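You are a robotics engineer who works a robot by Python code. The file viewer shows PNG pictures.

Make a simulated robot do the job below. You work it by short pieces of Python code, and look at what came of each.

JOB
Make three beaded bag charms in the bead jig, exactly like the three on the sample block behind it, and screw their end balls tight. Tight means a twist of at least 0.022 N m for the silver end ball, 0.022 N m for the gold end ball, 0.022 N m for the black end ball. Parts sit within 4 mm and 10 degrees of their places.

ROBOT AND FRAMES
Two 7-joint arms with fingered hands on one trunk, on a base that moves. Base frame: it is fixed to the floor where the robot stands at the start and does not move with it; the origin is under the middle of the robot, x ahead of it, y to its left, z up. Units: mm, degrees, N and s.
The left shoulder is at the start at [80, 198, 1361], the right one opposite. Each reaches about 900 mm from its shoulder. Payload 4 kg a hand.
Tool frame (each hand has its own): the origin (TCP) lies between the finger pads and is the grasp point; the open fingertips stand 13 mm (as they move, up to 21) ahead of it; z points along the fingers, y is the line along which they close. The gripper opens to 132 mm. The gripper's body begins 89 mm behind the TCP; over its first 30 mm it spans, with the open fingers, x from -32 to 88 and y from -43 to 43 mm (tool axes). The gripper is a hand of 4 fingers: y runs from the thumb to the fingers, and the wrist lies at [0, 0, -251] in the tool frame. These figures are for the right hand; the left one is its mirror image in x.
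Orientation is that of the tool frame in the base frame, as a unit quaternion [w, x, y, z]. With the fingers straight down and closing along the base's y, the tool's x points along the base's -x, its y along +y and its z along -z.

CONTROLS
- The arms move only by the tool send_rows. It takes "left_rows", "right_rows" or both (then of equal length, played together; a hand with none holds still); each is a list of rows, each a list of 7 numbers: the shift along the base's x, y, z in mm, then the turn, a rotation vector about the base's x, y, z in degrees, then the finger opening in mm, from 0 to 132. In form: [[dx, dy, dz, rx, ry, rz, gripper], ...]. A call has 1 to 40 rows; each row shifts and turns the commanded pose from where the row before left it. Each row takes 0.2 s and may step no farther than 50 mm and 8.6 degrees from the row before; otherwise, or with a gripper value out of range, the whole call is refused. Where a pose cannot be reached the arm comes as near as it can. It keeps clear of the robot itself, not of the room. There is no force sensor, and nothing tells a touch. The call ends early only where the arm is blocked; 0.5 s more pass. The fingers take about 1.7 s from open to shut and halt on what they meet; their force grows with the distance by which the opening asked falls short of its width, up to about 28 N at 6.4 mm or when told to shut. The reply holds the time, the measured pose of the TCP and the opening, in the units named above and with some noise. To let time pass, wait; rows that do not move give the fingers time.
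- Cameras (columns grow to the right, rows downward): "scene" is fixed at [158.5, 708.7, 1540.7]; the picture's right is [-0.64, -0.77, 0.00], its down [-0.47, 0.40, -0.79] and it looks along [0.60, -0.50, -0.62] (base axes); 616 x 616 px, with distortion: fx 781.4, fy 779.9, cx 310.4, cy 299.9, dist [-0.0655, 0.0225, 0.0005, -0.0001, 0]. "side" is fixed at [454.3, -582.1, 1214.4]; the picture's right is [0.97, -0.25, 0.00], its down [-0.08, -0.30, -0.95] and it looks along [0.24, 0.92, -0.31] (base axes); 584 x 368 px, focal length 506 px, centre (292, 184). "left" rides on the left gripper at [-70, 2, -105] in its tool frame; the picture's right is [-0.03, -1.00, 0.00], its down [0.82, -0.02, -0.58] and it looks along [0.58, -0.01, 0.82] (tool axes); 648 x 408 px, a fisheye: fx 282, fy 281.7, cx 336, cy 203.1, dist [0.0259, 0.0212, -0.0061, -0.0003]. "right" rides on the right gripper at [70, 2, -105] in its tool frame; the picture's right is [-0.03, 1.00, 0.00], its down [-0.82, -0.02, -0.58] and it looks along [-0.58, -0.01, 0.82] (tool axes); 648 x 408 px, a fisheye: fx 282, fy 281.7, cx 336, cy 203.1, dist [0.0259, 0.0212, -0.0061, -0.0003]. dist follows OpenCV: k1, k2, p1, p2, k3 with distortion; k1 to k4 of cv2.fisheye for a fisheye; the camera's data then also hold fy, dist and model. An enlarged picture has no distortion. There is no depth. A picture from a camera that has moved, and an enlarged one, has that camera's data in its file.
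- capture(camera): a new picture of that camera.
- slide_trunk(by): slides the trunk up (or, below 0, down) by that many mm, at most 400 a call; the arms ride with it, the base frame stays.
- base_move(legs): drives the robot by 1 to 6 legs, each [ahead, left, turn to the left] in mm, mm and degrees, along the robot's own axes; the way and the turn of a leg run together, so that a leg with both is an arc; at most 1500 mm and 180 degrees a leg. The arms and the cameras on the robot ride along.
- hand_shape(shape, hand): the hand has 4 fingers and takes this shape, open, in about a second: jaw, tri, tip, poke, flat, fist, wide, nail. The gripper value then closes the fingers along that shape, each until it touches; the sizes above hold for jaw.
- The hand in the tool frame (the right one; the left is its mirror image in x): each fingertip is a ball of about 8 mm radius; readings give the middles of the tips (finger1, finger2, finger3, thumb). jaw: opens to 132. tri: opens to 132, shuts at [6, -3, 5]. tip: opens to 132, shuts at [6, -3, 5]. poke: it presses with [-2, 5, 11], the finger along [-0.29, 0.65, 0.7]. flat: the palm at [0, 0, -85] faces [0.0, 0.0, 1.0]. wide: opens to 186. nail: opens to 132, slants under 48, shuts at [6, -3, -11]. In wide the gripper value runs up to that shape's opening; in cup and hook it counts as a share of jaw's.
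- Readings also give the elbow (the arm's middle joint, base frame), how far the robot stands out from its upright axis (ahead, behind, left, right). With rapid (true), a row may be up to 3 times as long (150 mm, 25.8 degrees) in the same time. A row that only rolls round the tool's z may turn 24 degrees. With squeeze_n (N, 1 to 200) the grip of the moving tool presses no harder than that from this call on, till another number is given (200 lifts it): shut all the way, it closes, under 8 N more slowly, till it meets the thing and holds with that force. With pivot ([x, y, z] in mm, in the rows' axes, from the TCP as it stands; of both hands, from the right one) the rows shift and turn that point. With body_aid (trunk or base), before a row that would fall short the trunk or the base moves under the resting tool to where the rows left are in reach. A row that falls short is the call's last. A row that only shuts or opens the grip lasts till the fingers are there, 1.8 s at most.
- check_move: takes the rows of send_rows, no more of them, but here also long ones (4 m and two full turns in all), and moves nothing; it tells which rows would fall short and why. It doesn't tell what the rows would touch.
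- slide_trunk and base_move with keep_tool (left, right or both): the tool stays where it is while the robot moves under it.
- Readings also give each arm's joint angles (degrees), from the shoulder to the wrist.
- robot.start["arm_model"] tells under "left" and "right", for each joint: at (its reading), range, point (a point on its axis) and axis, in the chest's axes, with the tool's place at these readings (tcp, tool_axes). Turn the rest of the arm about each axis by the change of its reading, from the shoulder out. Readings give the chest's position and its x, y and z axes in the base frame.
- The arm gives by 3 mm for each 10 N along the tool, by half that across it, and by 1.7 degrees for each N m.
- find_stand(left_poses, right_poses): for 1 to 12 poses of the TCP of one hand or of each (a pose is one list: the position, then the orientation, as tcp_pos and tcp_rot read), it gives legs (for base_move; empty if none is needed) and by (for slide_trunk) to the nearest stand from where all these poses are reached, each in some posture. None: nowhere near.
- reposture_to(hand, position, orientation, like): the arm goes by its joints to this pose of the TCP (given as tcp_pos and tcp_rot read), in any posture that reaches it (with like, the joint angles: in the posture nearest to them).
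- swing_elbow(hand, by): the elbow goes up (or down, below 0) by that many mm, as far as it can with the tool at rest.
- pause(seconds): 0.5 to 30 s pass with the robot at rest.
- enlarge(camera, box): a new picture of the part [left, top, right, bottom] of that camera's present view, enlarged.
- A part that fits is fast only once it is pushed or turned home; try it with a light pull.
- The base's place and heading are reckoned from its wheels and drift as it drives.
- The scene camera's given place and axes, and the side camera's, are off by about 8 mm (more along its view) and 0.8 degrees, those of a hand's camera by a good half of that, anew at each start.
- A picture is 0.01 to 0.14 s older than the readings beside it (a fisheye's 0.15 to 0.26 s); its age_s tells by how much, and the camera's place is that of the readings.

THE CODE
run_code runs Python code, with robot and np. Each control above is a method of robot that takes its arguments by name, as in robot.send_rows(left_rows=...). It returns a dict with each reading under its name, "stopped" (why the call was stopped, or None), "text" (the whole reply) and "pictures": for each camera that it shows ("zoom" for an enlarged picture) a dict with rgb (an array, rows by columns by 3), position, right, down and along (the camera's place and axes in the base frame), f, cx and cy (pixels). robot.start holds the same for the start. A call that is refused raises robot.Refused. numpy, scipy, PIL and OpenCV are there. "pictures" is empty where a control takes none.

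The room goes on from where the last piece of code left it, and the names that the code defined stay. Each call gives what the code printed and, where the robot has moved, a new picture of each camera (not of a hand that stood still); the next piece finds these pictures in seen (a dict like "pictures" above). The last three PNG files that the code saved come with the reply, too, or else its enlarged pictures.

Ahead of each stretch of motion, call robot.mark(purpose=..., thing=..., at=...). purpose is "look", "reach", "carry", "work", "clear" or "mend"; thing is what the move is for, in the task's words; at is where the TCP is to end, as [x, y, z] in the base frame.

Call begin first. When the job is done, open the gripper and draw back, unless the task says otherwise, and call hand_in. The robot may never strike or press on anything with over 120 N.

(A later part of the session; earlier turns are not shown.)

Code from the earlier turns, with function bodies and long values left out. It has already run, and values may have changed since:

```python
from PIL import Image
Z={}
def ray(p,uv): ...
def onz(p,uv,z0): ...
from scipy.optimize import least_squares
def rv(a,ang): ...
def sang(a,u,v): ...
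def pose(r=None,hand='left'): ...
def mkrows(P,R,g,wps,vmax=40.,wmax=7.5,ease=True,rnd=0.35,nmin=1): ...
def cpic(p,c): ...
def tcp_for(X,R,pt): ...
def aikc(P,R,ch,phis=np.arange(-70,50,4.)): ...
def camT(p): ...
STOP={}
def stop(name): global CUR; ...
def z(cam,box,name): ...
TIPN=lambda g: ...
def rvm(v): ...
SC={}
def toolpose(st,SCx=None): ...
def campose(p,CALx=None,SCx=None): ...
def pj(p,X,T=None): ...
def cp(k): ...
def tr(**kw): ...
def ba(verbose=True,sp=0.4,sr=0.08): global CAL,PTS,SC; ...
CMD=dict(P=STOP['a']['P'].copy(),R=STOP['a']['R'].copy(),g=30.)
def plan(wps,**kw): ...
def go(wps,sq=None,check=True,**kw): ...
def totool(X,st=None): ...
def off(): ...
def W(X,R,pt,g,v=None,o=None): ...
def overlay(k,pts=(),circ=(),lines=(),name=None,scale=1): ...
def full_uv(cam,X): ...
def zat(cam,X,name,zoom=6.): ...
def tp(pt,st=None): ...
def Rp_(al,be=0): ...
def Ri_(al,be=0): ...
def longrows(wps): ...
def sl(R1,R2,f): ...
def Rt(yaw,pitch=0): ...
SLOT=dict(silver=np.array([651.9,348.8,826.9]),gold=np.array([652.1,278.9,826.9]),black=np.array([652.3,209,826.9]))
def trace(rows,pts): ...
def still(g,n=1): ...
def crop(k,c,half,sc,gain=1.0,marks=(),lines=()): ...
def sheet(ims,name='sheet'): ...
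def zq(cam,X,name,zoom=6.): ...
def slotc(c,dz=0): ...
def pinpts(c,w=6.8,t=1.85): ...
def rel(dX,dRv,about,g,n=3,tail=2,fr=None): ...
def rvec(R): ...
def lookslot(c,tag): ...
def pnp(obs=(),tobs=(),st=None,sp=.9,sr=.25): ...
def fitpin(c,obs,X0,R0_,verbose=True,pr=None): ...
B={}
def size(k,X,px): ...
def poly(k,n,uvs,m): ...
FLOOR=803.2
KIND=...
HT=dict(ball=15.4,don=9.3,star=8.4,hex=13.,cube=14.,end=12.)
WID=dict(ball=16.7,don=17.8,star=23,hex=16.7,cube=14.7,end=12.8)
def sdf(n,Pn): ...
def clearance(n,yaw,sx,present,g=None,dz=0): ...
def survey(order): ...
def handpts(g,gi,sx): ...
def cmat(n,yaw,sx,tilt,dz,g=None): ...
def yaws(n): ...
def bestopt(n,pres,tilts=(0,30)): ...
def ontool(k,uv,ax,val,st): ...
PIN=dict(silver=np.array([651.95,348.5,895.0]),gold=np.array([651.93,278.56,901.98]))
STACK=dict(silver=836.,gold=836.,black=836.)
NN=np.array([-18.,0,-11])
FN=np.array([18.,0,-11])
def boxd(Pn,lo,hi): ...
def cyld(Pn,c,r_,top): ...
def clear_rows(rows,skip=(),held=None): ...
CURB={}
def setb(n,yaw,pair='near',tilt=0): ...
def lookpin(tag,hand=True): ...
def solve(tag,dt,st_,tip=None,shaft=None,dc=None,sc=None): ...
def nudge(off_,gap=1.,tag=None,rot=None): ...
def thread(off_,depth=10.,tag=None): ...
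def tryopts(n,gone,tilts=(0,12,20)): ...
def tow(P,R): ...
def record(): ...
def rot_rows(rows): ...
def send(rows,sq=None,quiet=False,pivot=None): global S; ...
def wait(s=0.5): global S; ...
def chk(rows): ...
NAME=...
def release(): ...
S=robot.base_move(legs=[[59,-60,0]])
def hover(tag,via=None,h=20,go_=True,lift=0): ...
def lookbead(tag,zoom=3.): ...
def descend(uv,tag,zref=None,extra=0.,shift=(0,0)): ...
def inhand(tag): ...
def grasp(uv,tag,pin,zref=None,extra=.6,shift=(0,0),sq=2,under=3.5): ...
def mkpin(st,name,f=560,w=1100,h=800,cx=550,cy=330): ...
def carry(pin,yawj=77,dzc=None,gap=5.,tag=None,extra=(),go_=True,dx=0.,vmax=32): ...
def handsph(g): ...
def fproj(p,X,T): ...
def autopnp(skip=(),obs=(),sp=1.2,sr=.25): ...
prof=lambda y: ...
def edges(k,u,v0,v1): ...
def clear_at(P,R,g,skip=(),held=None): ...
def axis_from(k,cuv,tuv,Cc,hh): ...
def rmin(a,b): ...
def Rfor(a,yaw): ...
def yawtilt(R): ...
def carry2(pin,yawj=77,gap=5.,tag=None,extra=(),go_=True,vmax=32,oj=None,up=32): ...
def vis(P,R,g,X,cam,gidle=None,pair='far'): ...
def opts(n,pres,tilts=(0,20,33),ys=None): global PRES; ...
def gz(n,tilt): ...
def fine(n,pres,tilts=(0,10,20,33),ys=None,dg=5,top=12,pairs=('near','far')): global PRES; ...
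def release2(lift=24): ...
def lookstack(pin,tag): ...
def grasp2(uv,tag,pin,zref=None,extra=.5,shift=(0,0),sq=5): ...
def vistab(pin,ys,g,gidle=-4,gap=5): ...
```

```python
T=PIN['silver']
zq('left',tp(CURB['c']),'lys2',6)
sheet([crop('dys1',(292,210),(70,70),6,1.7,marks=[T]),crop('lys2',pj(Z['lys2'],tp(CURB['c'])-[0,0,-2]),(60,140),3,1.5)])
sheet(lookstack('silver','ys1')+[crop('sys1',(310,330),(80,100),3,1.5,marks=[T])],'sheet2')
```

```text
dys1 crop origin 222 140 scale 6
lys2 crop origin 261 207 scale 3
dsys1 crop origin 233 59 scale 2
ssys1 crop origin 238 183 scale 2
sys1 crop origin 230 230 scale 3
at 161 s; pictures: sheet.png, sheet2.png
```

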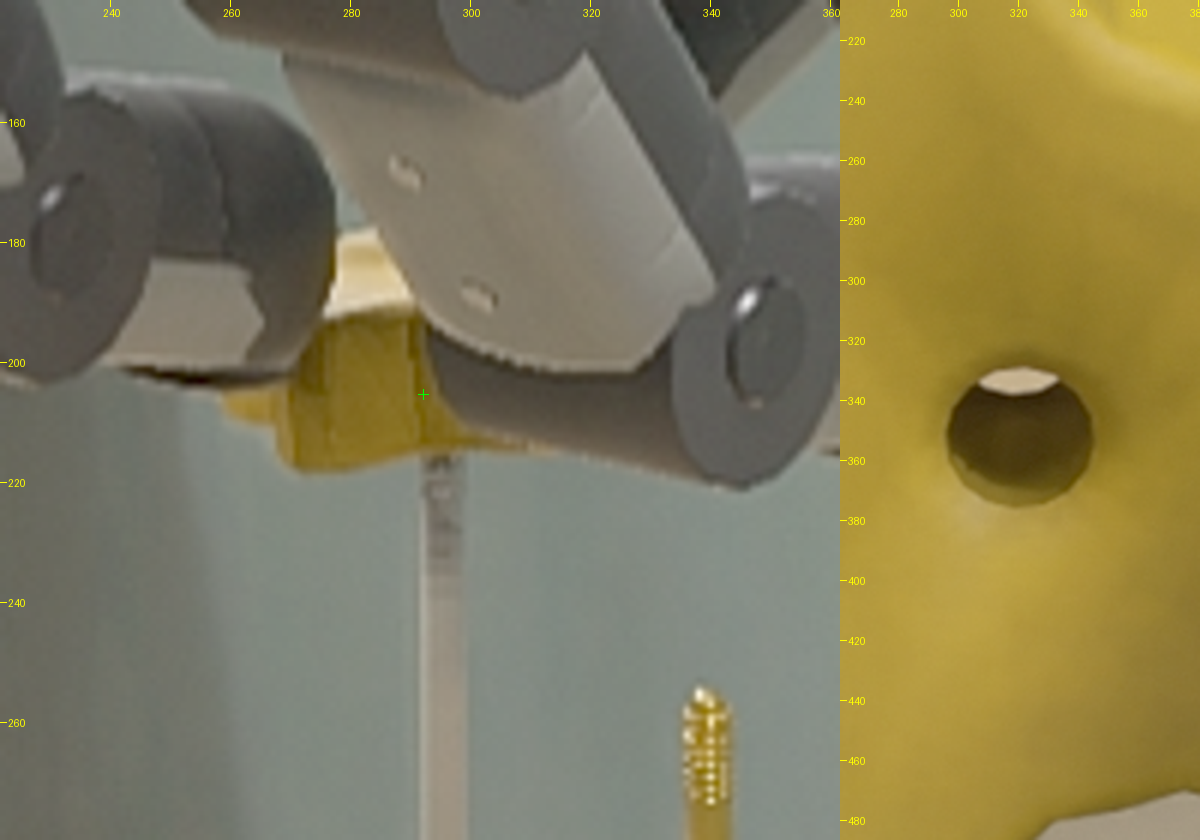

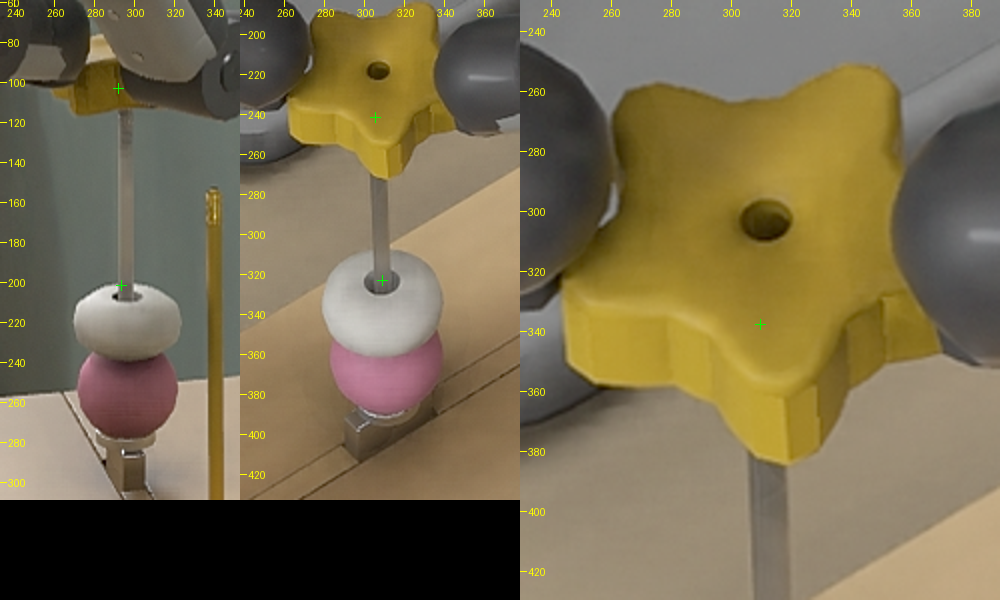

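```python
def starpt(x,i,top,r=None):
    a=np.radians(221+72*i);r=x[6] if r is None else r*x[6]/13.6
    return x[:3]+rvm(x[3:6])@np.array([r*np.cos(a),r*np.sin(a),x[7]/2*(1 if top else -1)])
# index: E0 A1 B2 C3 D4
ob=[('sys1',0,1,0,(311.5,303)),('lys1',0,1,0,(319.5,352)),('sys1',4,1,None,(318,357)),('sys1',4,0,None,(318,384)),('sys1',1,1,None,(347,252.5)),('sys1',2,1,None,(268,259.5)),('sys1',3,0,None,(247,353)),
    ('lys1',4,1,None,(294,262)),('lys1',4,0,None,(294,241)),('lys1',1,1,None,(285,434)),('lys1',2,1,None,(395,408)),('dys1',0,0,None,(271,217.5)),('dys1',4,0,None,(258.5,207.5)),('dys1',.5,0,9.7,(293,215)),('dys1',.5,1,9.7,(291,191))]
def res(x):
    r=[]
    for k,i,top,rr,uv in ob:
        X=starpt(x,i,top,rr)+(x[8:11] if k[0]=='l' else 0);r+=list((pj(Z[k],X)-uv)/(1. if k[0]=='d' else 1.5 if k[0]=='s' else 2.5))
    return np.r_[r,x[8:11]/1.]
s=least_squares(res,np.r_[PIN['silver']+[0,0,4],0,0,0,13.6,8.,0,0,0]+1e-3,method='lm');x=s.x;print(x.round(2),s.fun.round(1))
ax=rvm(x[3:6])[:,2];bot=x[:3]-ax*x[7]/2;print('bottom hole',bot,'axis',ax,'tip was',PIN['silver'])
def tipfrom(d,dv,s_,sv,pin):
    base=SLOT[pin]+[0,0,-10];L=PIN[pin][2]
    def r(y):
        T=np.r_[y,L];o=[]
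        for k,(u,v) in((d,dv),(s_,sv)):
            a,e=pj(Z[k],T),pj(Z[k],base);o.append(a[0]+(e[0]-a[0])*(v-a[1])/(e[1]-a[1])-u)
        return o
    return np.r_[least_squares(r,PIN[pin][:2]+.01,method='lm').x,L]
Tn=tipfrom('dys1',(295.5,225),'sys1',(312.6,395),'silver');print('tip now',Tn,'bot-tip',bot-Tn)
```

```text
[652.56 347.55 899.44  -3.23  -4.54  -1.92  13.38   8.65   0.78  -0.14   0.34] [ 0.5 -0.7  0.   0.5 -0.3  0.5  0.4  1.4  1.3  1.2 -0.7  0.9  0.9 -0.1 -0.2 -0.9  0.7  0.   0.2 -0.3 -0.9  0.5 -0.3  0.4  0.3 -1.5  2.1 -0.2  1.4 -1.7  0.8
 -0.1  0.3]
bottom hole [652.9  347.3  895.13] axis [-0.08  0.06  1.  ] tip was [651.8  349.01 895.08]
tip now [652.74 348.18 895.08] bot-tip [ 0.17 -0.87  0.05]
at 161 s; pictures: none, as the robot has not moved
```

```python
robot.mark(purpose='carry',thing='yellow star bead',at=list(CMD['P']+[0,1,-13]))
send([[-.3,1.0,-.8,0,0,0,0],[0,0,-2,0,0,0,0],[0,0,-3,0,0,0,0],[0,0,-4,0,0,0,0],[0,0,-3,0,0,0,0]]+still(0,2))
lookpin('ys3')
```

```text
p74 n 7 t 162.9 None P [662.83 339.14 886.47] P-cmd [-2.17  1.55 -1.11] dR [-0.08  0.03 -0.14] q [  9. -37.  64.  86. 119. 149. -29.] tips y [18.0, 5.6, -6.3, -16.1]
dys3 crop origin 252 156 scale 5
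sys3 crop origin 242 258 scale 3
lys3 crop origin 230 209 scale 2
pred top: side [291.77 204.22] scene [302.99 341.37]  tip: side [292.23 205.3 ] scene [309.69 337.83]
at 163 s; pictures: scene, left, side, sheet.png
```

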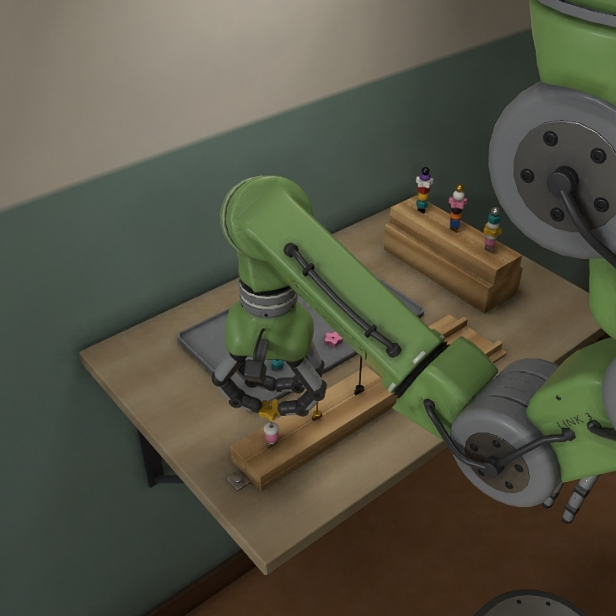

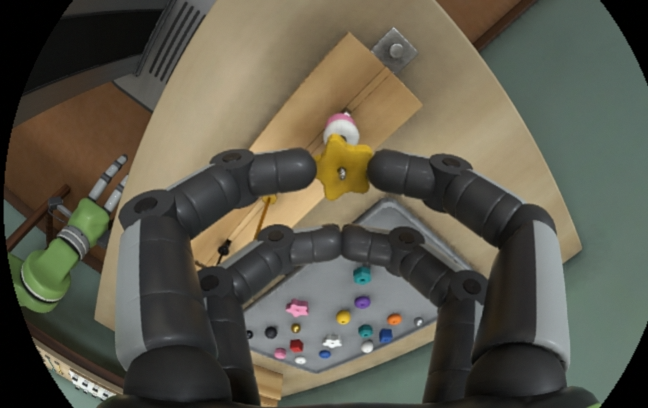

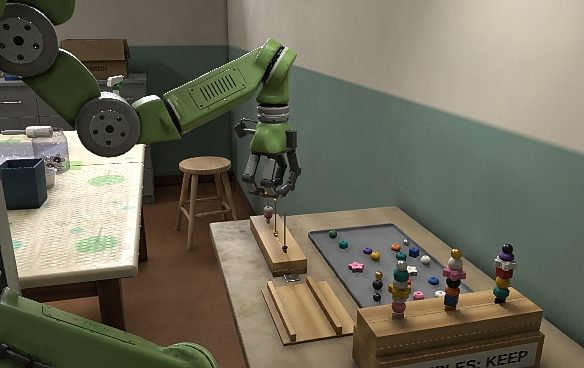

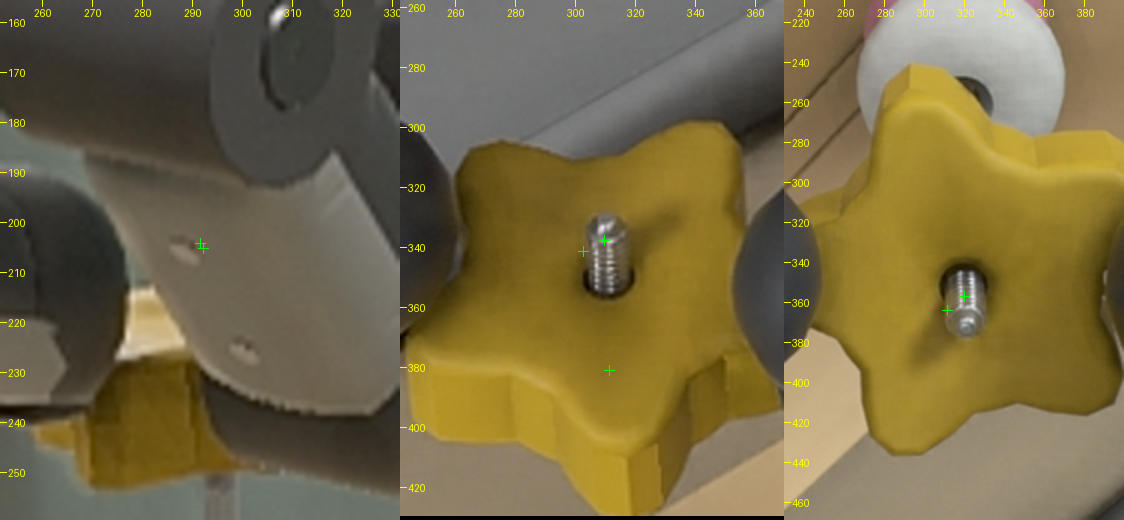

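```python
print(clear_rows(still(29,2)+[[0,0,8,0,0,0,29]]*3,skip=('silverpin',)))
release2(lift=24)
sheet(lookstack('silver','ys4'),'stack')
def setb(n,yaw,pair='near',tilt=0,dg=6,dz=0):
    pt=NN if pair=='near' else FN
    CURB.update(n=n,yaw=yaw,pt=pt,tilt=tilt,R=Rt(yaw,tilt),g=WID[KIND[n]]+dg,X=np.r_[B[n][:2],gz(n,abs(tilt))+dz])
    return CURB
setb('wdon2',129,'near',-10,dg=5.5)
rows=hover('w2',go_=False);print(chk(rows))
b=CURB;P=tcp_for(b['X'],b['R'],b['pt']);print([clear_at(P,b['R'],g,skip=('wdon2',)) for g in(b['g'],15,-4)])
```

```text
(8.6, 'goldpin', 0)
p75 n 5 t 165.3 None P [664.03 338.47 911.89] P-cmd [-0.98  0.89  0.31] dR [-0.09 -0.02 -0.03] q [  9. -39.  70.  85. 113. 156. -36.] tips y [22.4, 21.9, -23.0, -23.7]
dsys4 crop origin 233 59 scale 2
ssys4 crop origin 238 183 scale 2
rows 16 clear (15.5, 'phex', 13)
True
[(np.float64(2.542512751622098), 'rim'), (np.float64(2.4722315594105915), 'rim'), (np.float64(0.23395863872783806), 'rim')]
at 165 s; pictures: scene, left, side, stack.png
```

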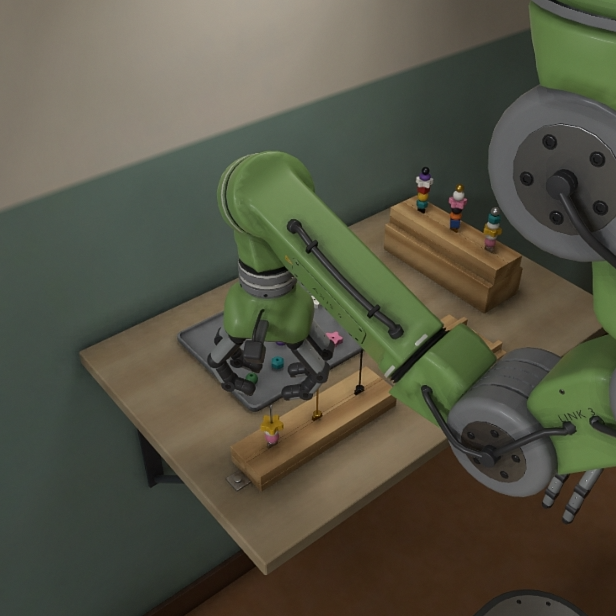

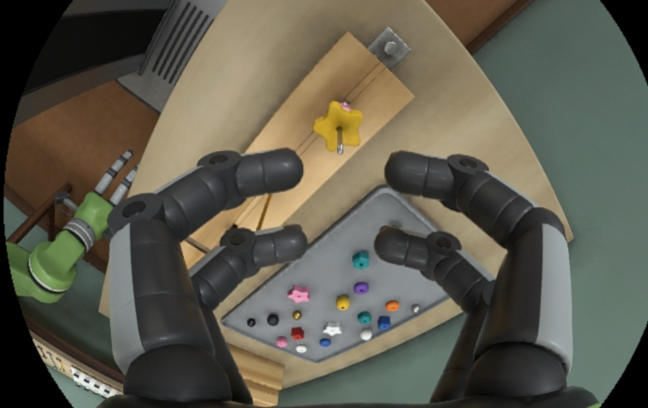

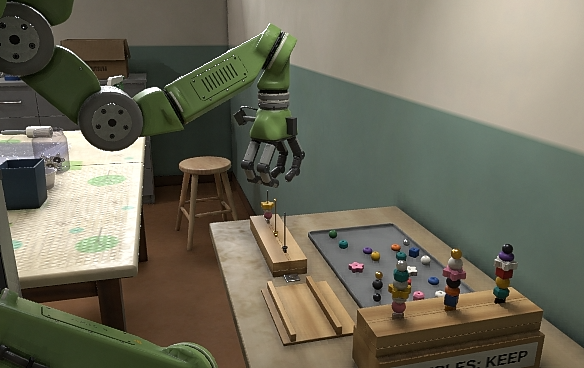

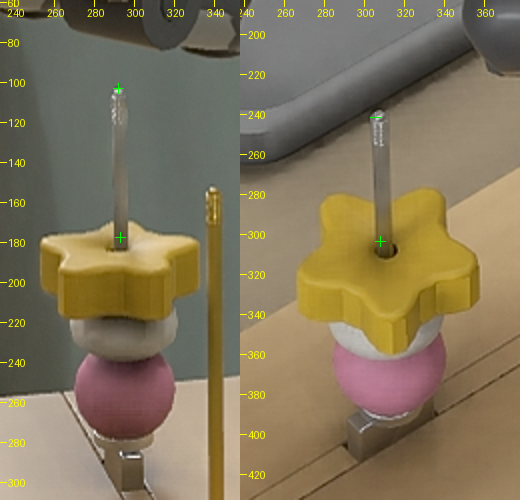

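```python
STACK['silver']=867.3
setb('wdon2',128,'near',-13,dg=5.5)
b=CURB;P=tcp_for(b['X'],b['R'],b['pt']);print([clear_at(P,b['R'],g,skip=('wdon2',)) for g in(b['g'],15,-4)])
hover('w2',h=16);autopnp()
print(tp(NN),B['wdon2'])
```

```text
[(np.float64(3.081600400527071), 'rim'), (np.float64(4.081321146137871), 'rim'), (np.float64(2.278181273207794), 'rim')]
rows 16 clear (12.6, 'wdon2', 13)
p76 n 16 t 169.2 None P [869.79  19.49 822.05] P-cmd [-2.37  1.28  0.16] dR [-0.04  0.06 -0.03] q [-26.  24.  21.  51. 154. 101.  32.] tips y [19.9, 19.7, -19.3, -19.1]
lw2 crop origin 191 262 scale 3
predicted top hole [316.15 356.75]
pnp ['bdon', 'phex'] corr [ 1.52 -1.2  -1.66 -0.04 -0.1  -0.23] res [-0.7  0.5  0.6 -0.5] P-cmd [-0.85  0.08 -1.51]
[859.06  34.13 827.03] [858.94  34.69 812.16]
at 169 s; pictures: scene, left, side, sheet.png
```

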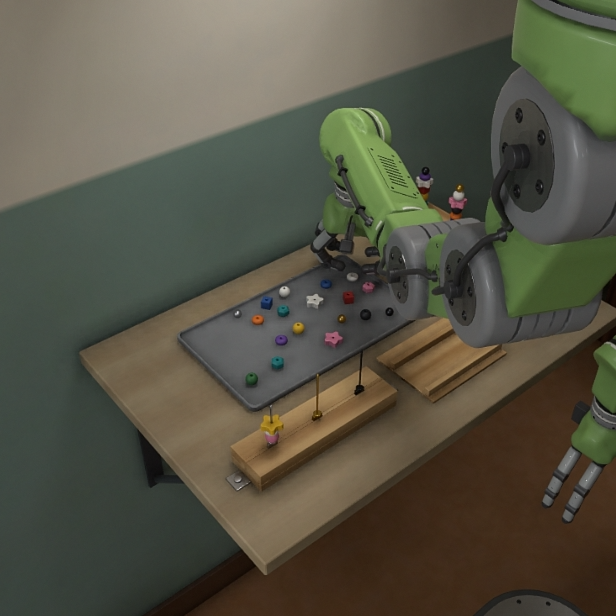

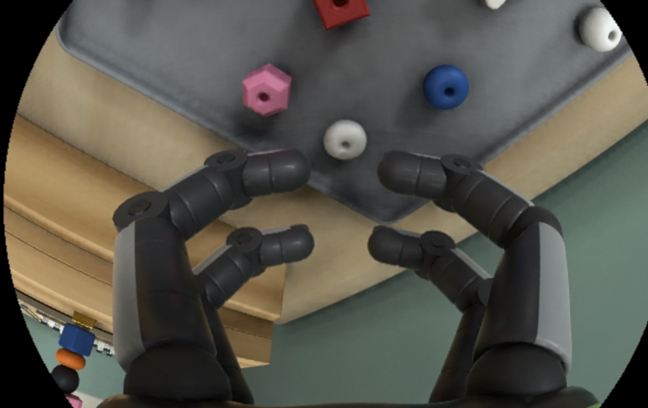

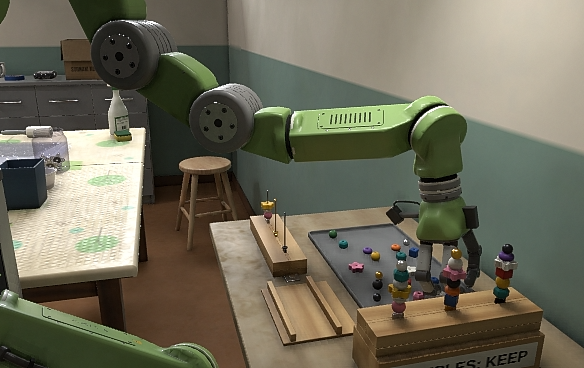

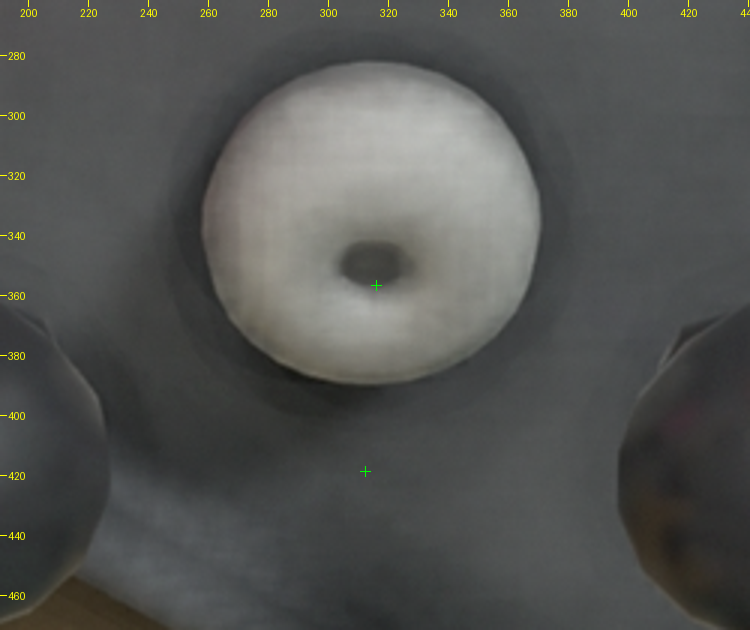

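```python
print([(k,Z[k].get('stop')) for k in Z if Z[k].get('cam')=='left'])
X1=np.array([907.07,271.12,808])
for k in list(STOP):
    if k in('p50','p51','p52','p53','p54','p57','p61','p62'): print(k,STOP[k]['P'].round())
```

```text
[('la_tips', 'a'), ('la_jigL', 'a'), ('la_jigR', 'a'), ('la_rack', 'a'), ('l1_pin', 'p1'), ('l1_rack', 'p1'), ('l1_jig', 'p1'), ('l2', 'p2'), ('l3', 'p4'), ('l5', 'p5'), ('l6', 'p6'), ('l7', 'p7'), ('l8', 'p8'), ('l9', 'p9'), ('l10', 'p10'), ('l11', 'p11'), ('l12', 'p12'), ('lb_slot', 'b'), ('lb_tray', 'b'), ('l13', 'p13'), ('l13b', 'p13'), ('l14', 'p14'), ('l15', 'p15'), ('l16', 'p16'), ('l17', 'p17'), ('l18', 'p18'), ('l19', 'p19'), ('l19b', 'p19'), ('l20', 'p20'), ('l21', 'p21'), ('l22', 'p22'), ('l23', 'p23'), ('l24', 'p25'), ('l26', 'p27'), ('l28', 'p28'), ('l29', 'p29'), ('l30', 'p30'), ('l31', 'p31'), ('l34', 'p34'), ('l36', 'p36'), ('l37', 'p37'), ('l38', 'p38'), ('l39', 'p39'), ('l42', 'p42'), ('l43', 'p43'), ('l44', 'p44'), ('l45', 'p45'), ('l46', 'p46'), ('l48', 'p48'), ('l52', 'p52'), ('l52w', 'p52'), ('l52a', 'p53'), ('l52b', 'p54'), ('l54', 'p54'), ('fp53', 'p53'), ('fp54', 'p54'), ('l55', 'p55'), ('l56b', 'p56'), ('l57', 'p57'), ('l58', 'p58'), ('l59', 'p60'), ('l60', 'p60'), ('l62', 'p62'), ('l63', 'p63'), ('lq1', 'p63'), ('lw1a', 'p64'), ('lw1b', 'p65'), ('lw1c', 'p66'), ('lw1d', 'p67'), ('lw1e', 'p68'), ('ln1', 'p68'), ('ln2', 'p68'), ('lys', 'p70'), ('lysa', 'p71'), ('lysb', 'p72'), ('lysc', 'p72'), ('lys1', 'p73'), ('lys2', 'p73'), ('lys3', 'p74'), ('lw2', 'p76')]
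p50 [662. 332. 932.]
p51 [724. 271. 932.]
p52 [881. 261. 820.]
p53 [884. 259. 803.]
p54 [883. 258. 812.]
p57 [889. 265. 818.]
p61 [890. 269. 807.]
p62 [885. 272. 811.]
at 169 s; pictures: none, as the robot has not moved
```

```python
ims=[]
for k in('l52','l52b','l57','l62'):
    a=Z[k]['rgb'];ims.append(Image.fromarray(a).resize((400,400)))
sheet(ims)
zq('left',np.r_[B['wdon2'][:2],809],'lw2z',6);zq('left',np.r_[B['bdon'][:2],809],'lbdz',6);zq('left',np.r_[B['phex'][:2],811],'lphz',6)
sheet([Image.fromarray(Z[k]['rgb']).crop((124,124,524,524)) for k in('lw2z','lbdz','lphz')],'sheet2')
```

```text
at 169 s; pictures: sheet.png, sheet2.png
```

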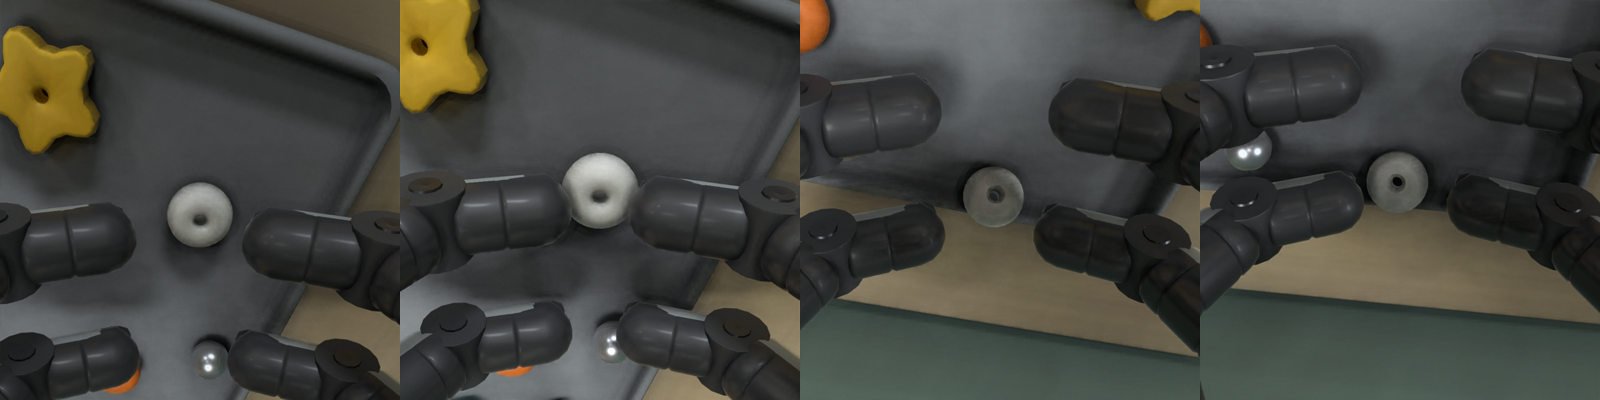

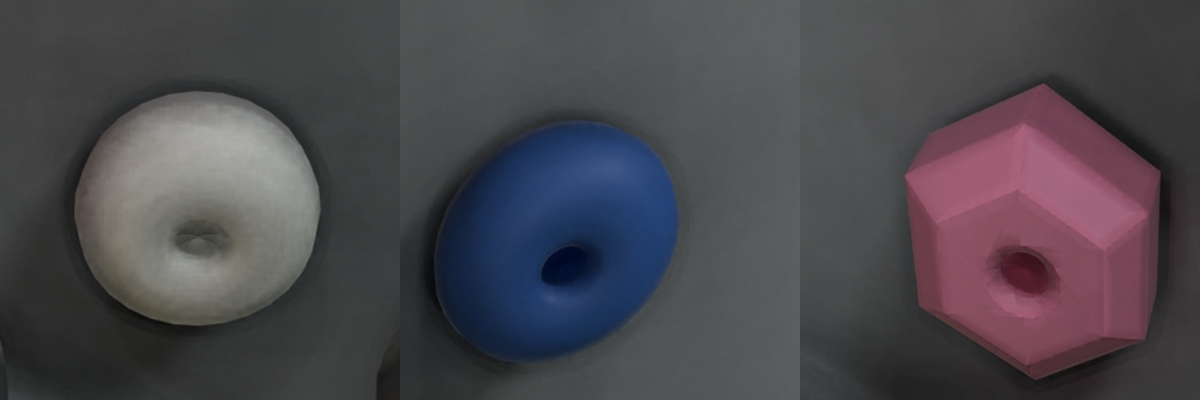

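```python
zq('left',np.r_[B['red'][:2],815],'lrz',6);zq('left',np.r_[B['wball'][:2],815],'lwbz',6)
def cc(k,X,h=70,sc=3,g=1.5): return crop(k,pj(Z[k],X),h,sc,g)
sheet([cc('lrz',np.r_[B['red'][:2],817]),cc('lphz',np.r_[B['phex'][:2],816]),cc('lw2z',np.r_[B['wdon2'][:2],812]),cc('lbdz',np.r_[B['bdon'][:2],812],g=2)])
```

```text
lrz crop origin 254 0 scale 3
lphz crop origin 275 329 scale 3
lw2z crop origin 248 295 scale 3
lbdz crop origin 218 322 scale 3
at 169 s; pictures: sheet.png
```

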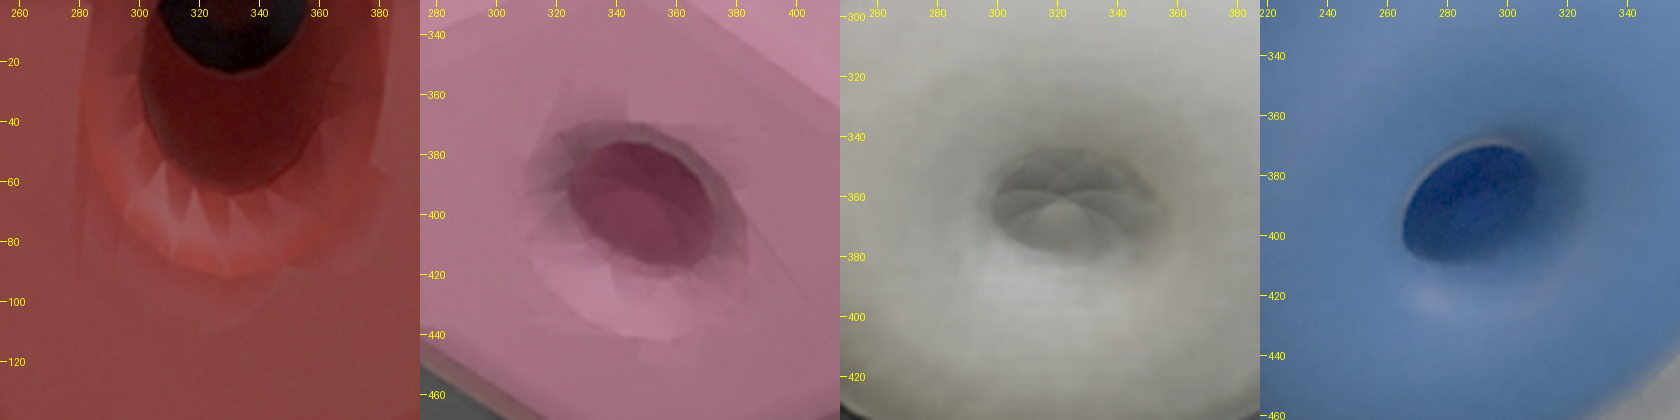

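```python
for lab in('pnp','raw'):
    if lab=='raw': sc_=SC.pop(CUR)
    Xc=onz(cp('lw2'),(314.5,335.7),FLOOR+4.65);o=cp('lw2')['position'];D=np.linalg.norm(Xc-o)
    print(lab,Xc,D,'dia',113*D/Z['lw2']['f'],tp(NN),'bdon',onz(cp('lbdz'),(281,365),FLOOR+4.65),B['bdon'])
X=tp(NN);zq('scene',X,'sw2',6);zq('side',X,'dw2',6)
P,R=toolpose(CUR);g=CMD['g'];tips=[P+R@np.array([x,s*(g/2+7.8),-11]) for x in(-18,18) for s in(1,-1)]
sheet([crop('sw2',pj(Z['sw2'],X),(130,110),2,1.4,marks=tips+[np.r_[B['wdon2'][:2],FLOOR+4.65]]),crop('dw2',pj(Z['dw2'],X),(130,110),2,1.4,marks=tips+[np.r_[B['wdon2'][:2],FLOOR+4.65]])])
```

```text
pnp [859.15  34.81 807.85] 117.14872809441711 dia 18.401176361786398 [859.06  34.13 827.03] bdon [871.97  78.52 807.85] [871.68  78.02 808.13]
raw [858.34  35.07 807.85] 119.22630550940144 dia 18.727512541788105 [857.49  35.28 828.72] bdon [871.21  79.61 807.85] [871.68  78.02 808.13]
sw2 crop origin 176 199 scale 2
dw2 crop origin 162 73 scale 2
at 169 s; pictures: sheet.png
```

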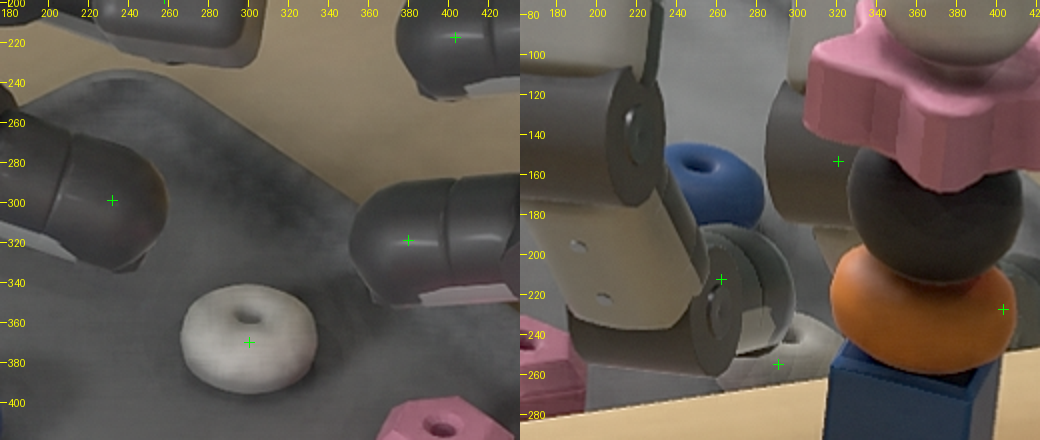

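```python
SC[CUR]=sc_
def down(uv,tag,zref=None,extra=.3,shift=(0,0)):
    b=CURB;send(descend(uv,tag,zref,extra,shift)+still(b['g'],2));autopnp(skip=(b['n'],));print('pinch at',tp(b['pt']),'want',b['X']);sheet(look3(tag+'a'))
def look3(tag,marks=()):
    b=CURB;X=tp(b['pt']);zq('scene',X,'s'+tag,6);zq('side',X,'d'+tag,6)
    return [inhand(tag),crop('s'+tag,pj(Z['s'+tag],X),(90,95),2,1.3,marks=[X]+list(marks)),crop('d'+tag,pj(Z['d'+tag],X),(70,62),3,1.3,marks=[X]+list(marks))]
down((314.5,335.7),'w2',zref=FLOOR+4.65)
```

```text
seen at [859.15  34.81 807.85] shift [0.21 0.12]
move [  0.1    0.68 -15.26]
p77 n 6 t 170.5 None P [869.61  20.09 805.23] P-cmd [-2.64  1.19 -1.41] dR [-0.02 -0.   -0.08] q [-26.  25.  19.  49. 156.  98.  34.] tips y [19.9, 19.7, -19.3, -19.1]
pnp ['bdon', 'phex'] corr [ 0.92 -0.5  -0.21  0.02 -0.07 -0.17] res [-0.2  0.4  0.2 -0.3] P-cmd [-1.72  0.69 -1.62]
pinch at [858.27  35.41 811.67] want [858.94  34.69 812.07]
lw2a crop origin 210 247 scale 2
sw2a crop origin 217 214 scale 2
dw2a crop origin 222 122 scale 3
at 171 s; pictures: scene, left, side, sheet.png
```

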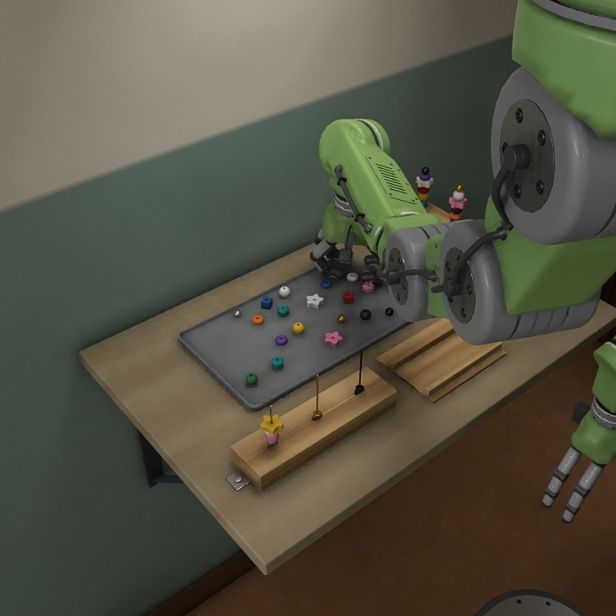

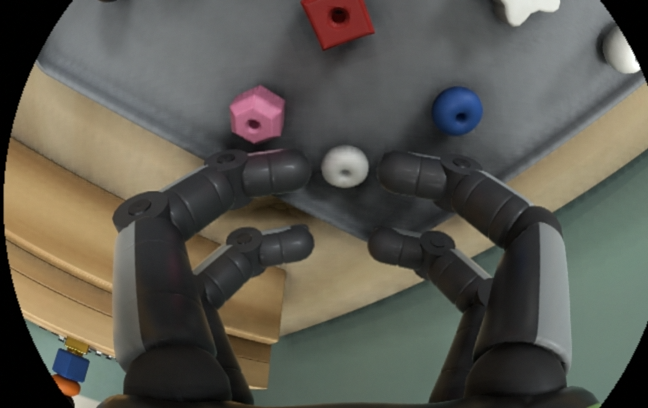

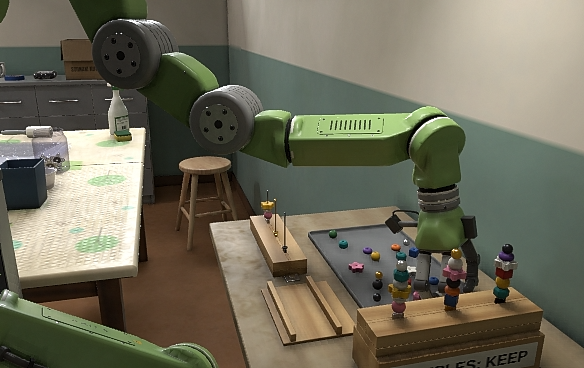

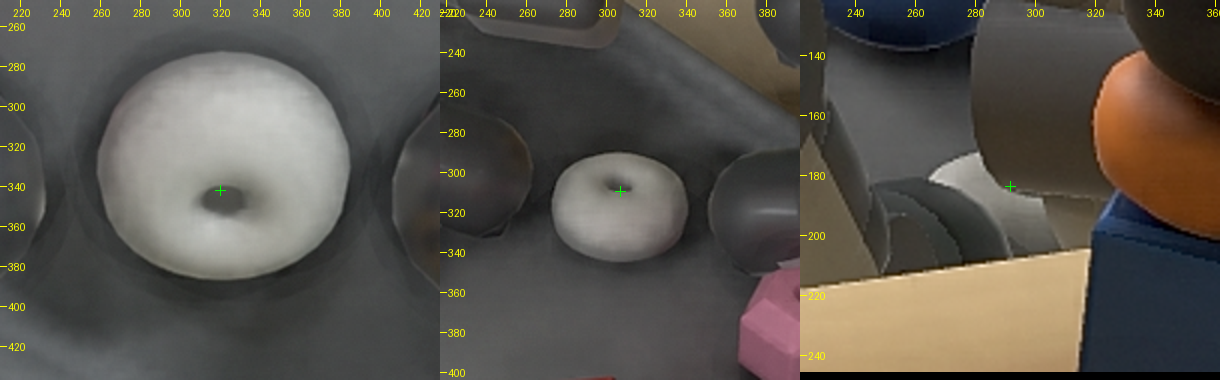

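```python
def shut(tag,pin,sq=5,pre=None):
    b=CURB;P,R=toolpose(CUR);k=KIND[b['n']]
    send((pre or [])+still(0,1),sq=sq,quiet=True)
    robot.mark(purpose='carry',thing=NAME[b['n']],at=list(PIN[pin]+[0,0,-8]))
    send([[0,0,d,0,0,0,0] for d in(0,3,5,4,0,0)]);b['a']=R.T@np.array([0,0,1.])
    sheet(look3(tag+'b'));print(S['left_fingertips'])
shut('w2','silver')
```

```text
p79 n 6 t 172.8 None P [870.08  21.05 817.58] P-cmd [-2.17  2.15 -1.06] dR [-0.03  0.01 -0.03] q [-26.  24.  21.  50. 155. 100.  32.] tips y [13.9, 6.2, -5.9, -13.8]
lw2b crop origin 210 247 scale 2
sw2b crop origin 216 215 scale 2
dw2b crop origin 222 121 scale 3
[[-17.9, 13.9, -10.7], [18.5, 6.2, -10.8], [18.0, -5.9, -10.8], [-17.9, -13.8, -11.0]]
at 173 s; pictures: scene, left, side, sheet.png
```

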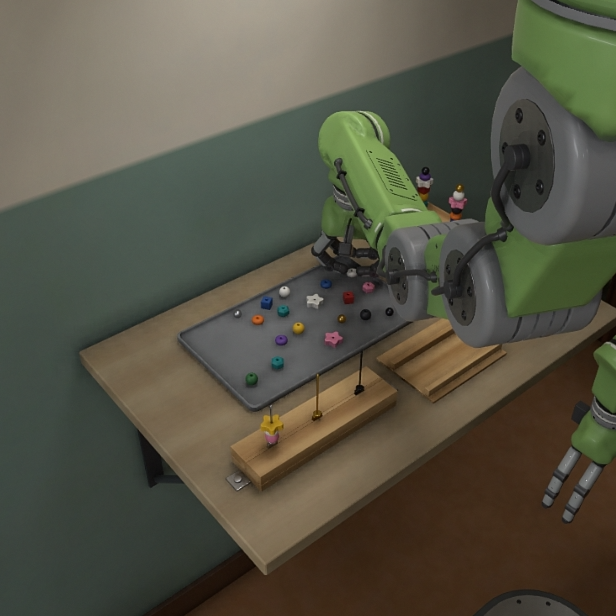

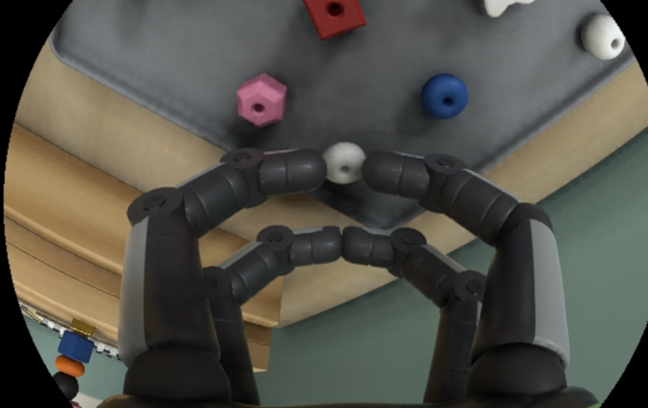

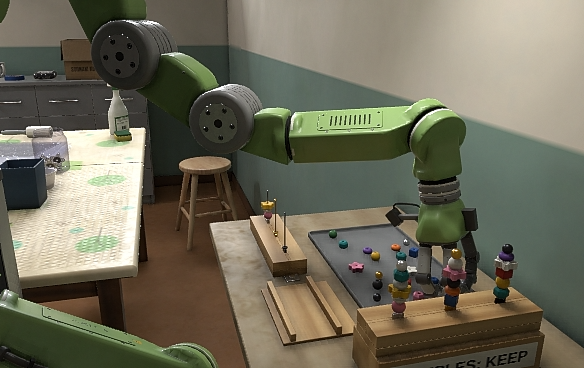

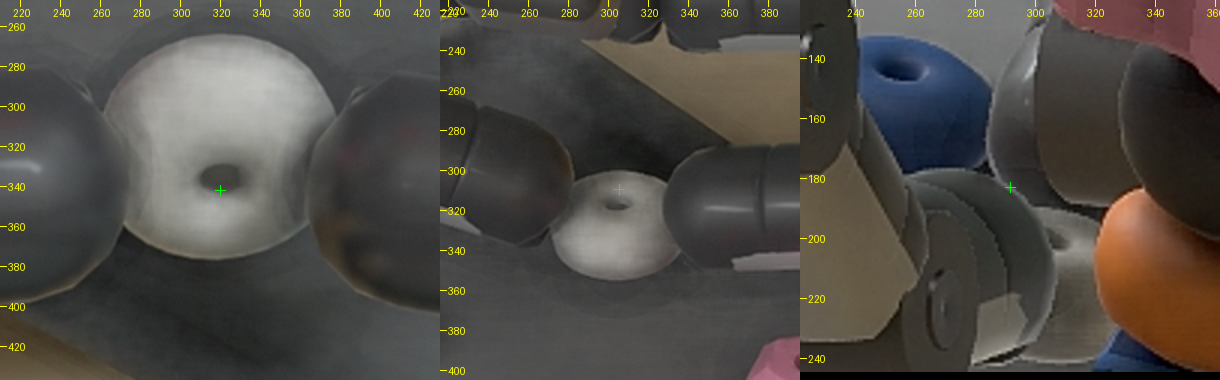

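```python
wait(1.5)
i0=crop('lw2b',(320,330),(110,95),2,1.3);sheet([i0]+look3('w2c'))
```

```text
p80 t 174.3 tips y [13.9, 6.2, -5.9, -13.8]
lw2b crop origin 210 235 scale 2
lw2c crop origin 210 247 scale 2
sw2c crop origin 216 215 scale 2
dw2c crop origin 222 122 scale 3
at 174 s; pictures: scene, side, sheet.png
```

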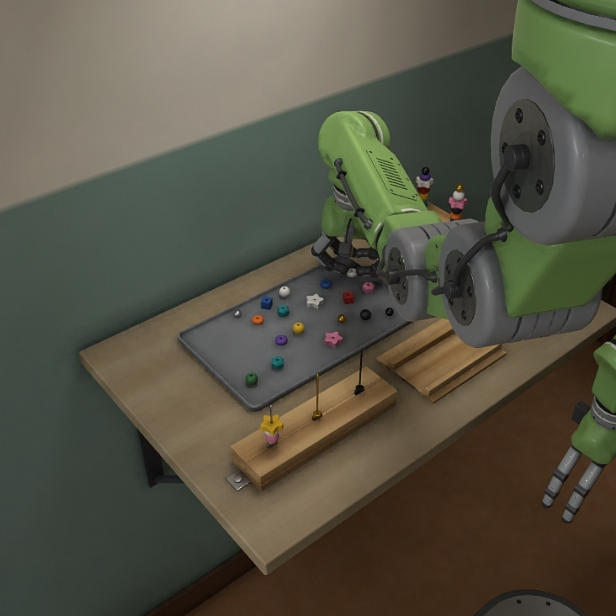

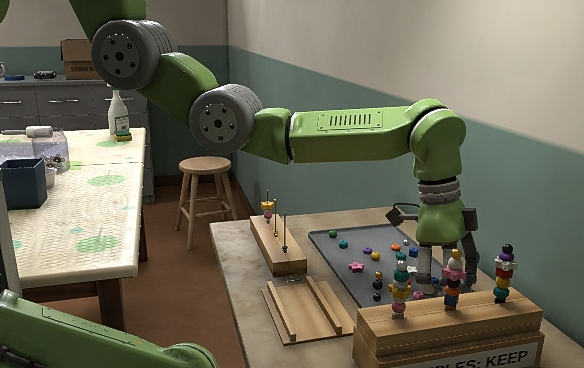

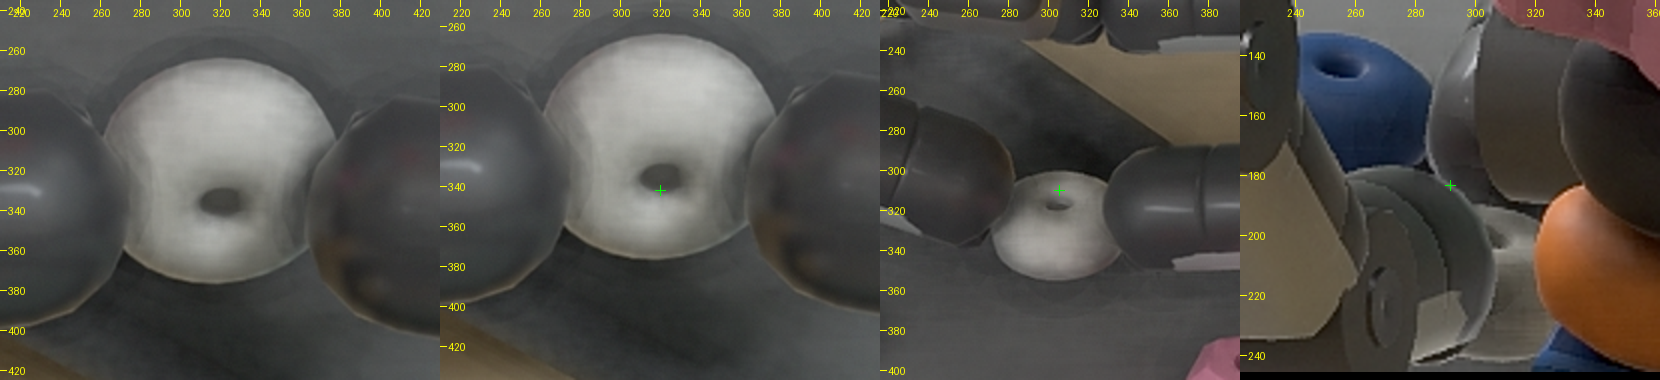

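```python
autopnp()
Cc,e1=tr(lw2c=(319.5,320),sw2c=(303,327.3));print(Cc,e1,totool(Cc),CURB['a'])
o,d=ray(cp('lw2c'),(319.5,320));P,R=toolpose(CUR)
for zz in(-5.5,-4.5,-3.5):
    ot,dt=R.T@(o-P),R.T@d;print(ot+dt*(zz-ot[2])/dt[2])
CURB['c']=np.array([-18.4,0.2,-4.6])
vistab('silver',range(100,160,8),13,gap=6)
rows=carry2('silver',yawj=128,gap=6.5,oj=(np.array([-2.2,1.2,-.8]),np.eye(3)),vmax=30,go_=False);print(chk(rows))
```

```text
pnp ['bdon', 'phex'] corr [ 0.94 -0.42 -1.13 -0.02 -0.1  -0.2 ] res [-0.5  0.4  0.5 -0.5] P-cmd [-1.24  1.68 -2.29]
[859.57  35.61 816.92] [0.1, 0.1] [-18.27  -0.16  -4.84] [ 0.23 -0.   -0.97]
[-18.56  -0.04  -5.5 ]
[-18.05  -0.08  -4.5 ]
[-17.54  -0.12  -3.5 ]
100 {'scene': [3.3, 2.1, 5.2], 'side': [-5.3, 7.1, 13.7]} [25.9, 'goldpin']
108 {'scene': [4.0, 3.8, 6.9], 'side': [-4.2, 8.8, 15.5]} [23.2, 'goldpin']
116 {'scene': [4.6, 5.4, 8.6], 'side': [-2.5, 10.0, 16.2]} [20.9, 'goldpin']
124 {'scene': [5.2, 6.8, 10.1], 'side': [-1.1, 8.9, 15.1]} [15.5, 'goldpin']
132 {'scene': [-3.6, 1.6, 5.1], 'side': [1.3, 7.7, 14.1]} [11.6, 'goldpin']
140 {'scene': [-13.3, -5.1, -0.5], 'side': [-0.1, 6.5, 13.2]} [10.6, 'goldpin']
148 {'scene': [-11.6, -4.2, 0.2], 'side': [-1.7, 5.4, 12.3]} [13.9, 'goldpin']
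156 {'scene': [-1.5, 3.3, 6.7], 'side': [-3.2, 4.5, 11.6]} [16.1, 'goldpin']
rows 19 clear (15.2, 'phex', 0)
True
at 174 s; pictures: scene, side
```

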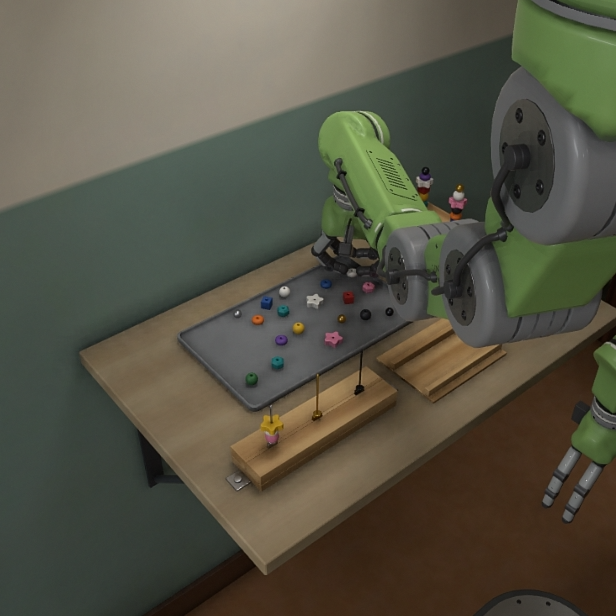

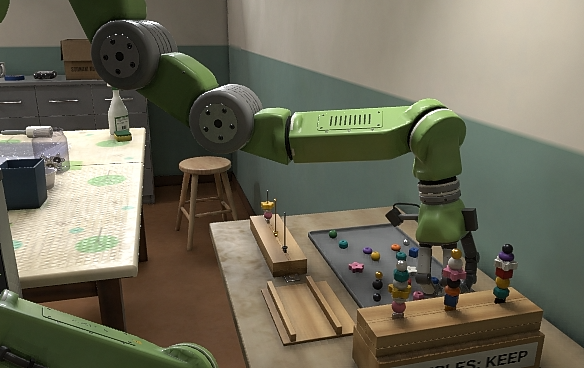

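```python
CURB['c']=np.array([-18.25,0.,-4.8])
carry2('silver',yawj=122,gap=6.5,oj=(np.array([-2.2,1.2,-.8]),np.eye(3)),vmax=30,tag='w2d')
```

```text
rows 19 clear (15.2, 'phex', 0)
p81 n 19 t 178.8 None P [662.92 334.09 906.04] P-cmd [-1.08  2.28 -0.43] dR [0.11 0.2  0.1 ] q [ 18. -41.  65.  92. 135. 146. -40.] tips y [13.1, 6.2, -5.9, -13.2]
dw2d crop origin 253 133 scale 5
sw2d crop origin 241 227 scale 3
lw2d crop origin 228 172 scale 2
pred top: side [294.32 157.  ] scene [299.38 277.31]  tip: side [292.23 205.3 ] scene [309.69 337.83]
at 179 s; pictures: scene, left, side, sheet.png
```

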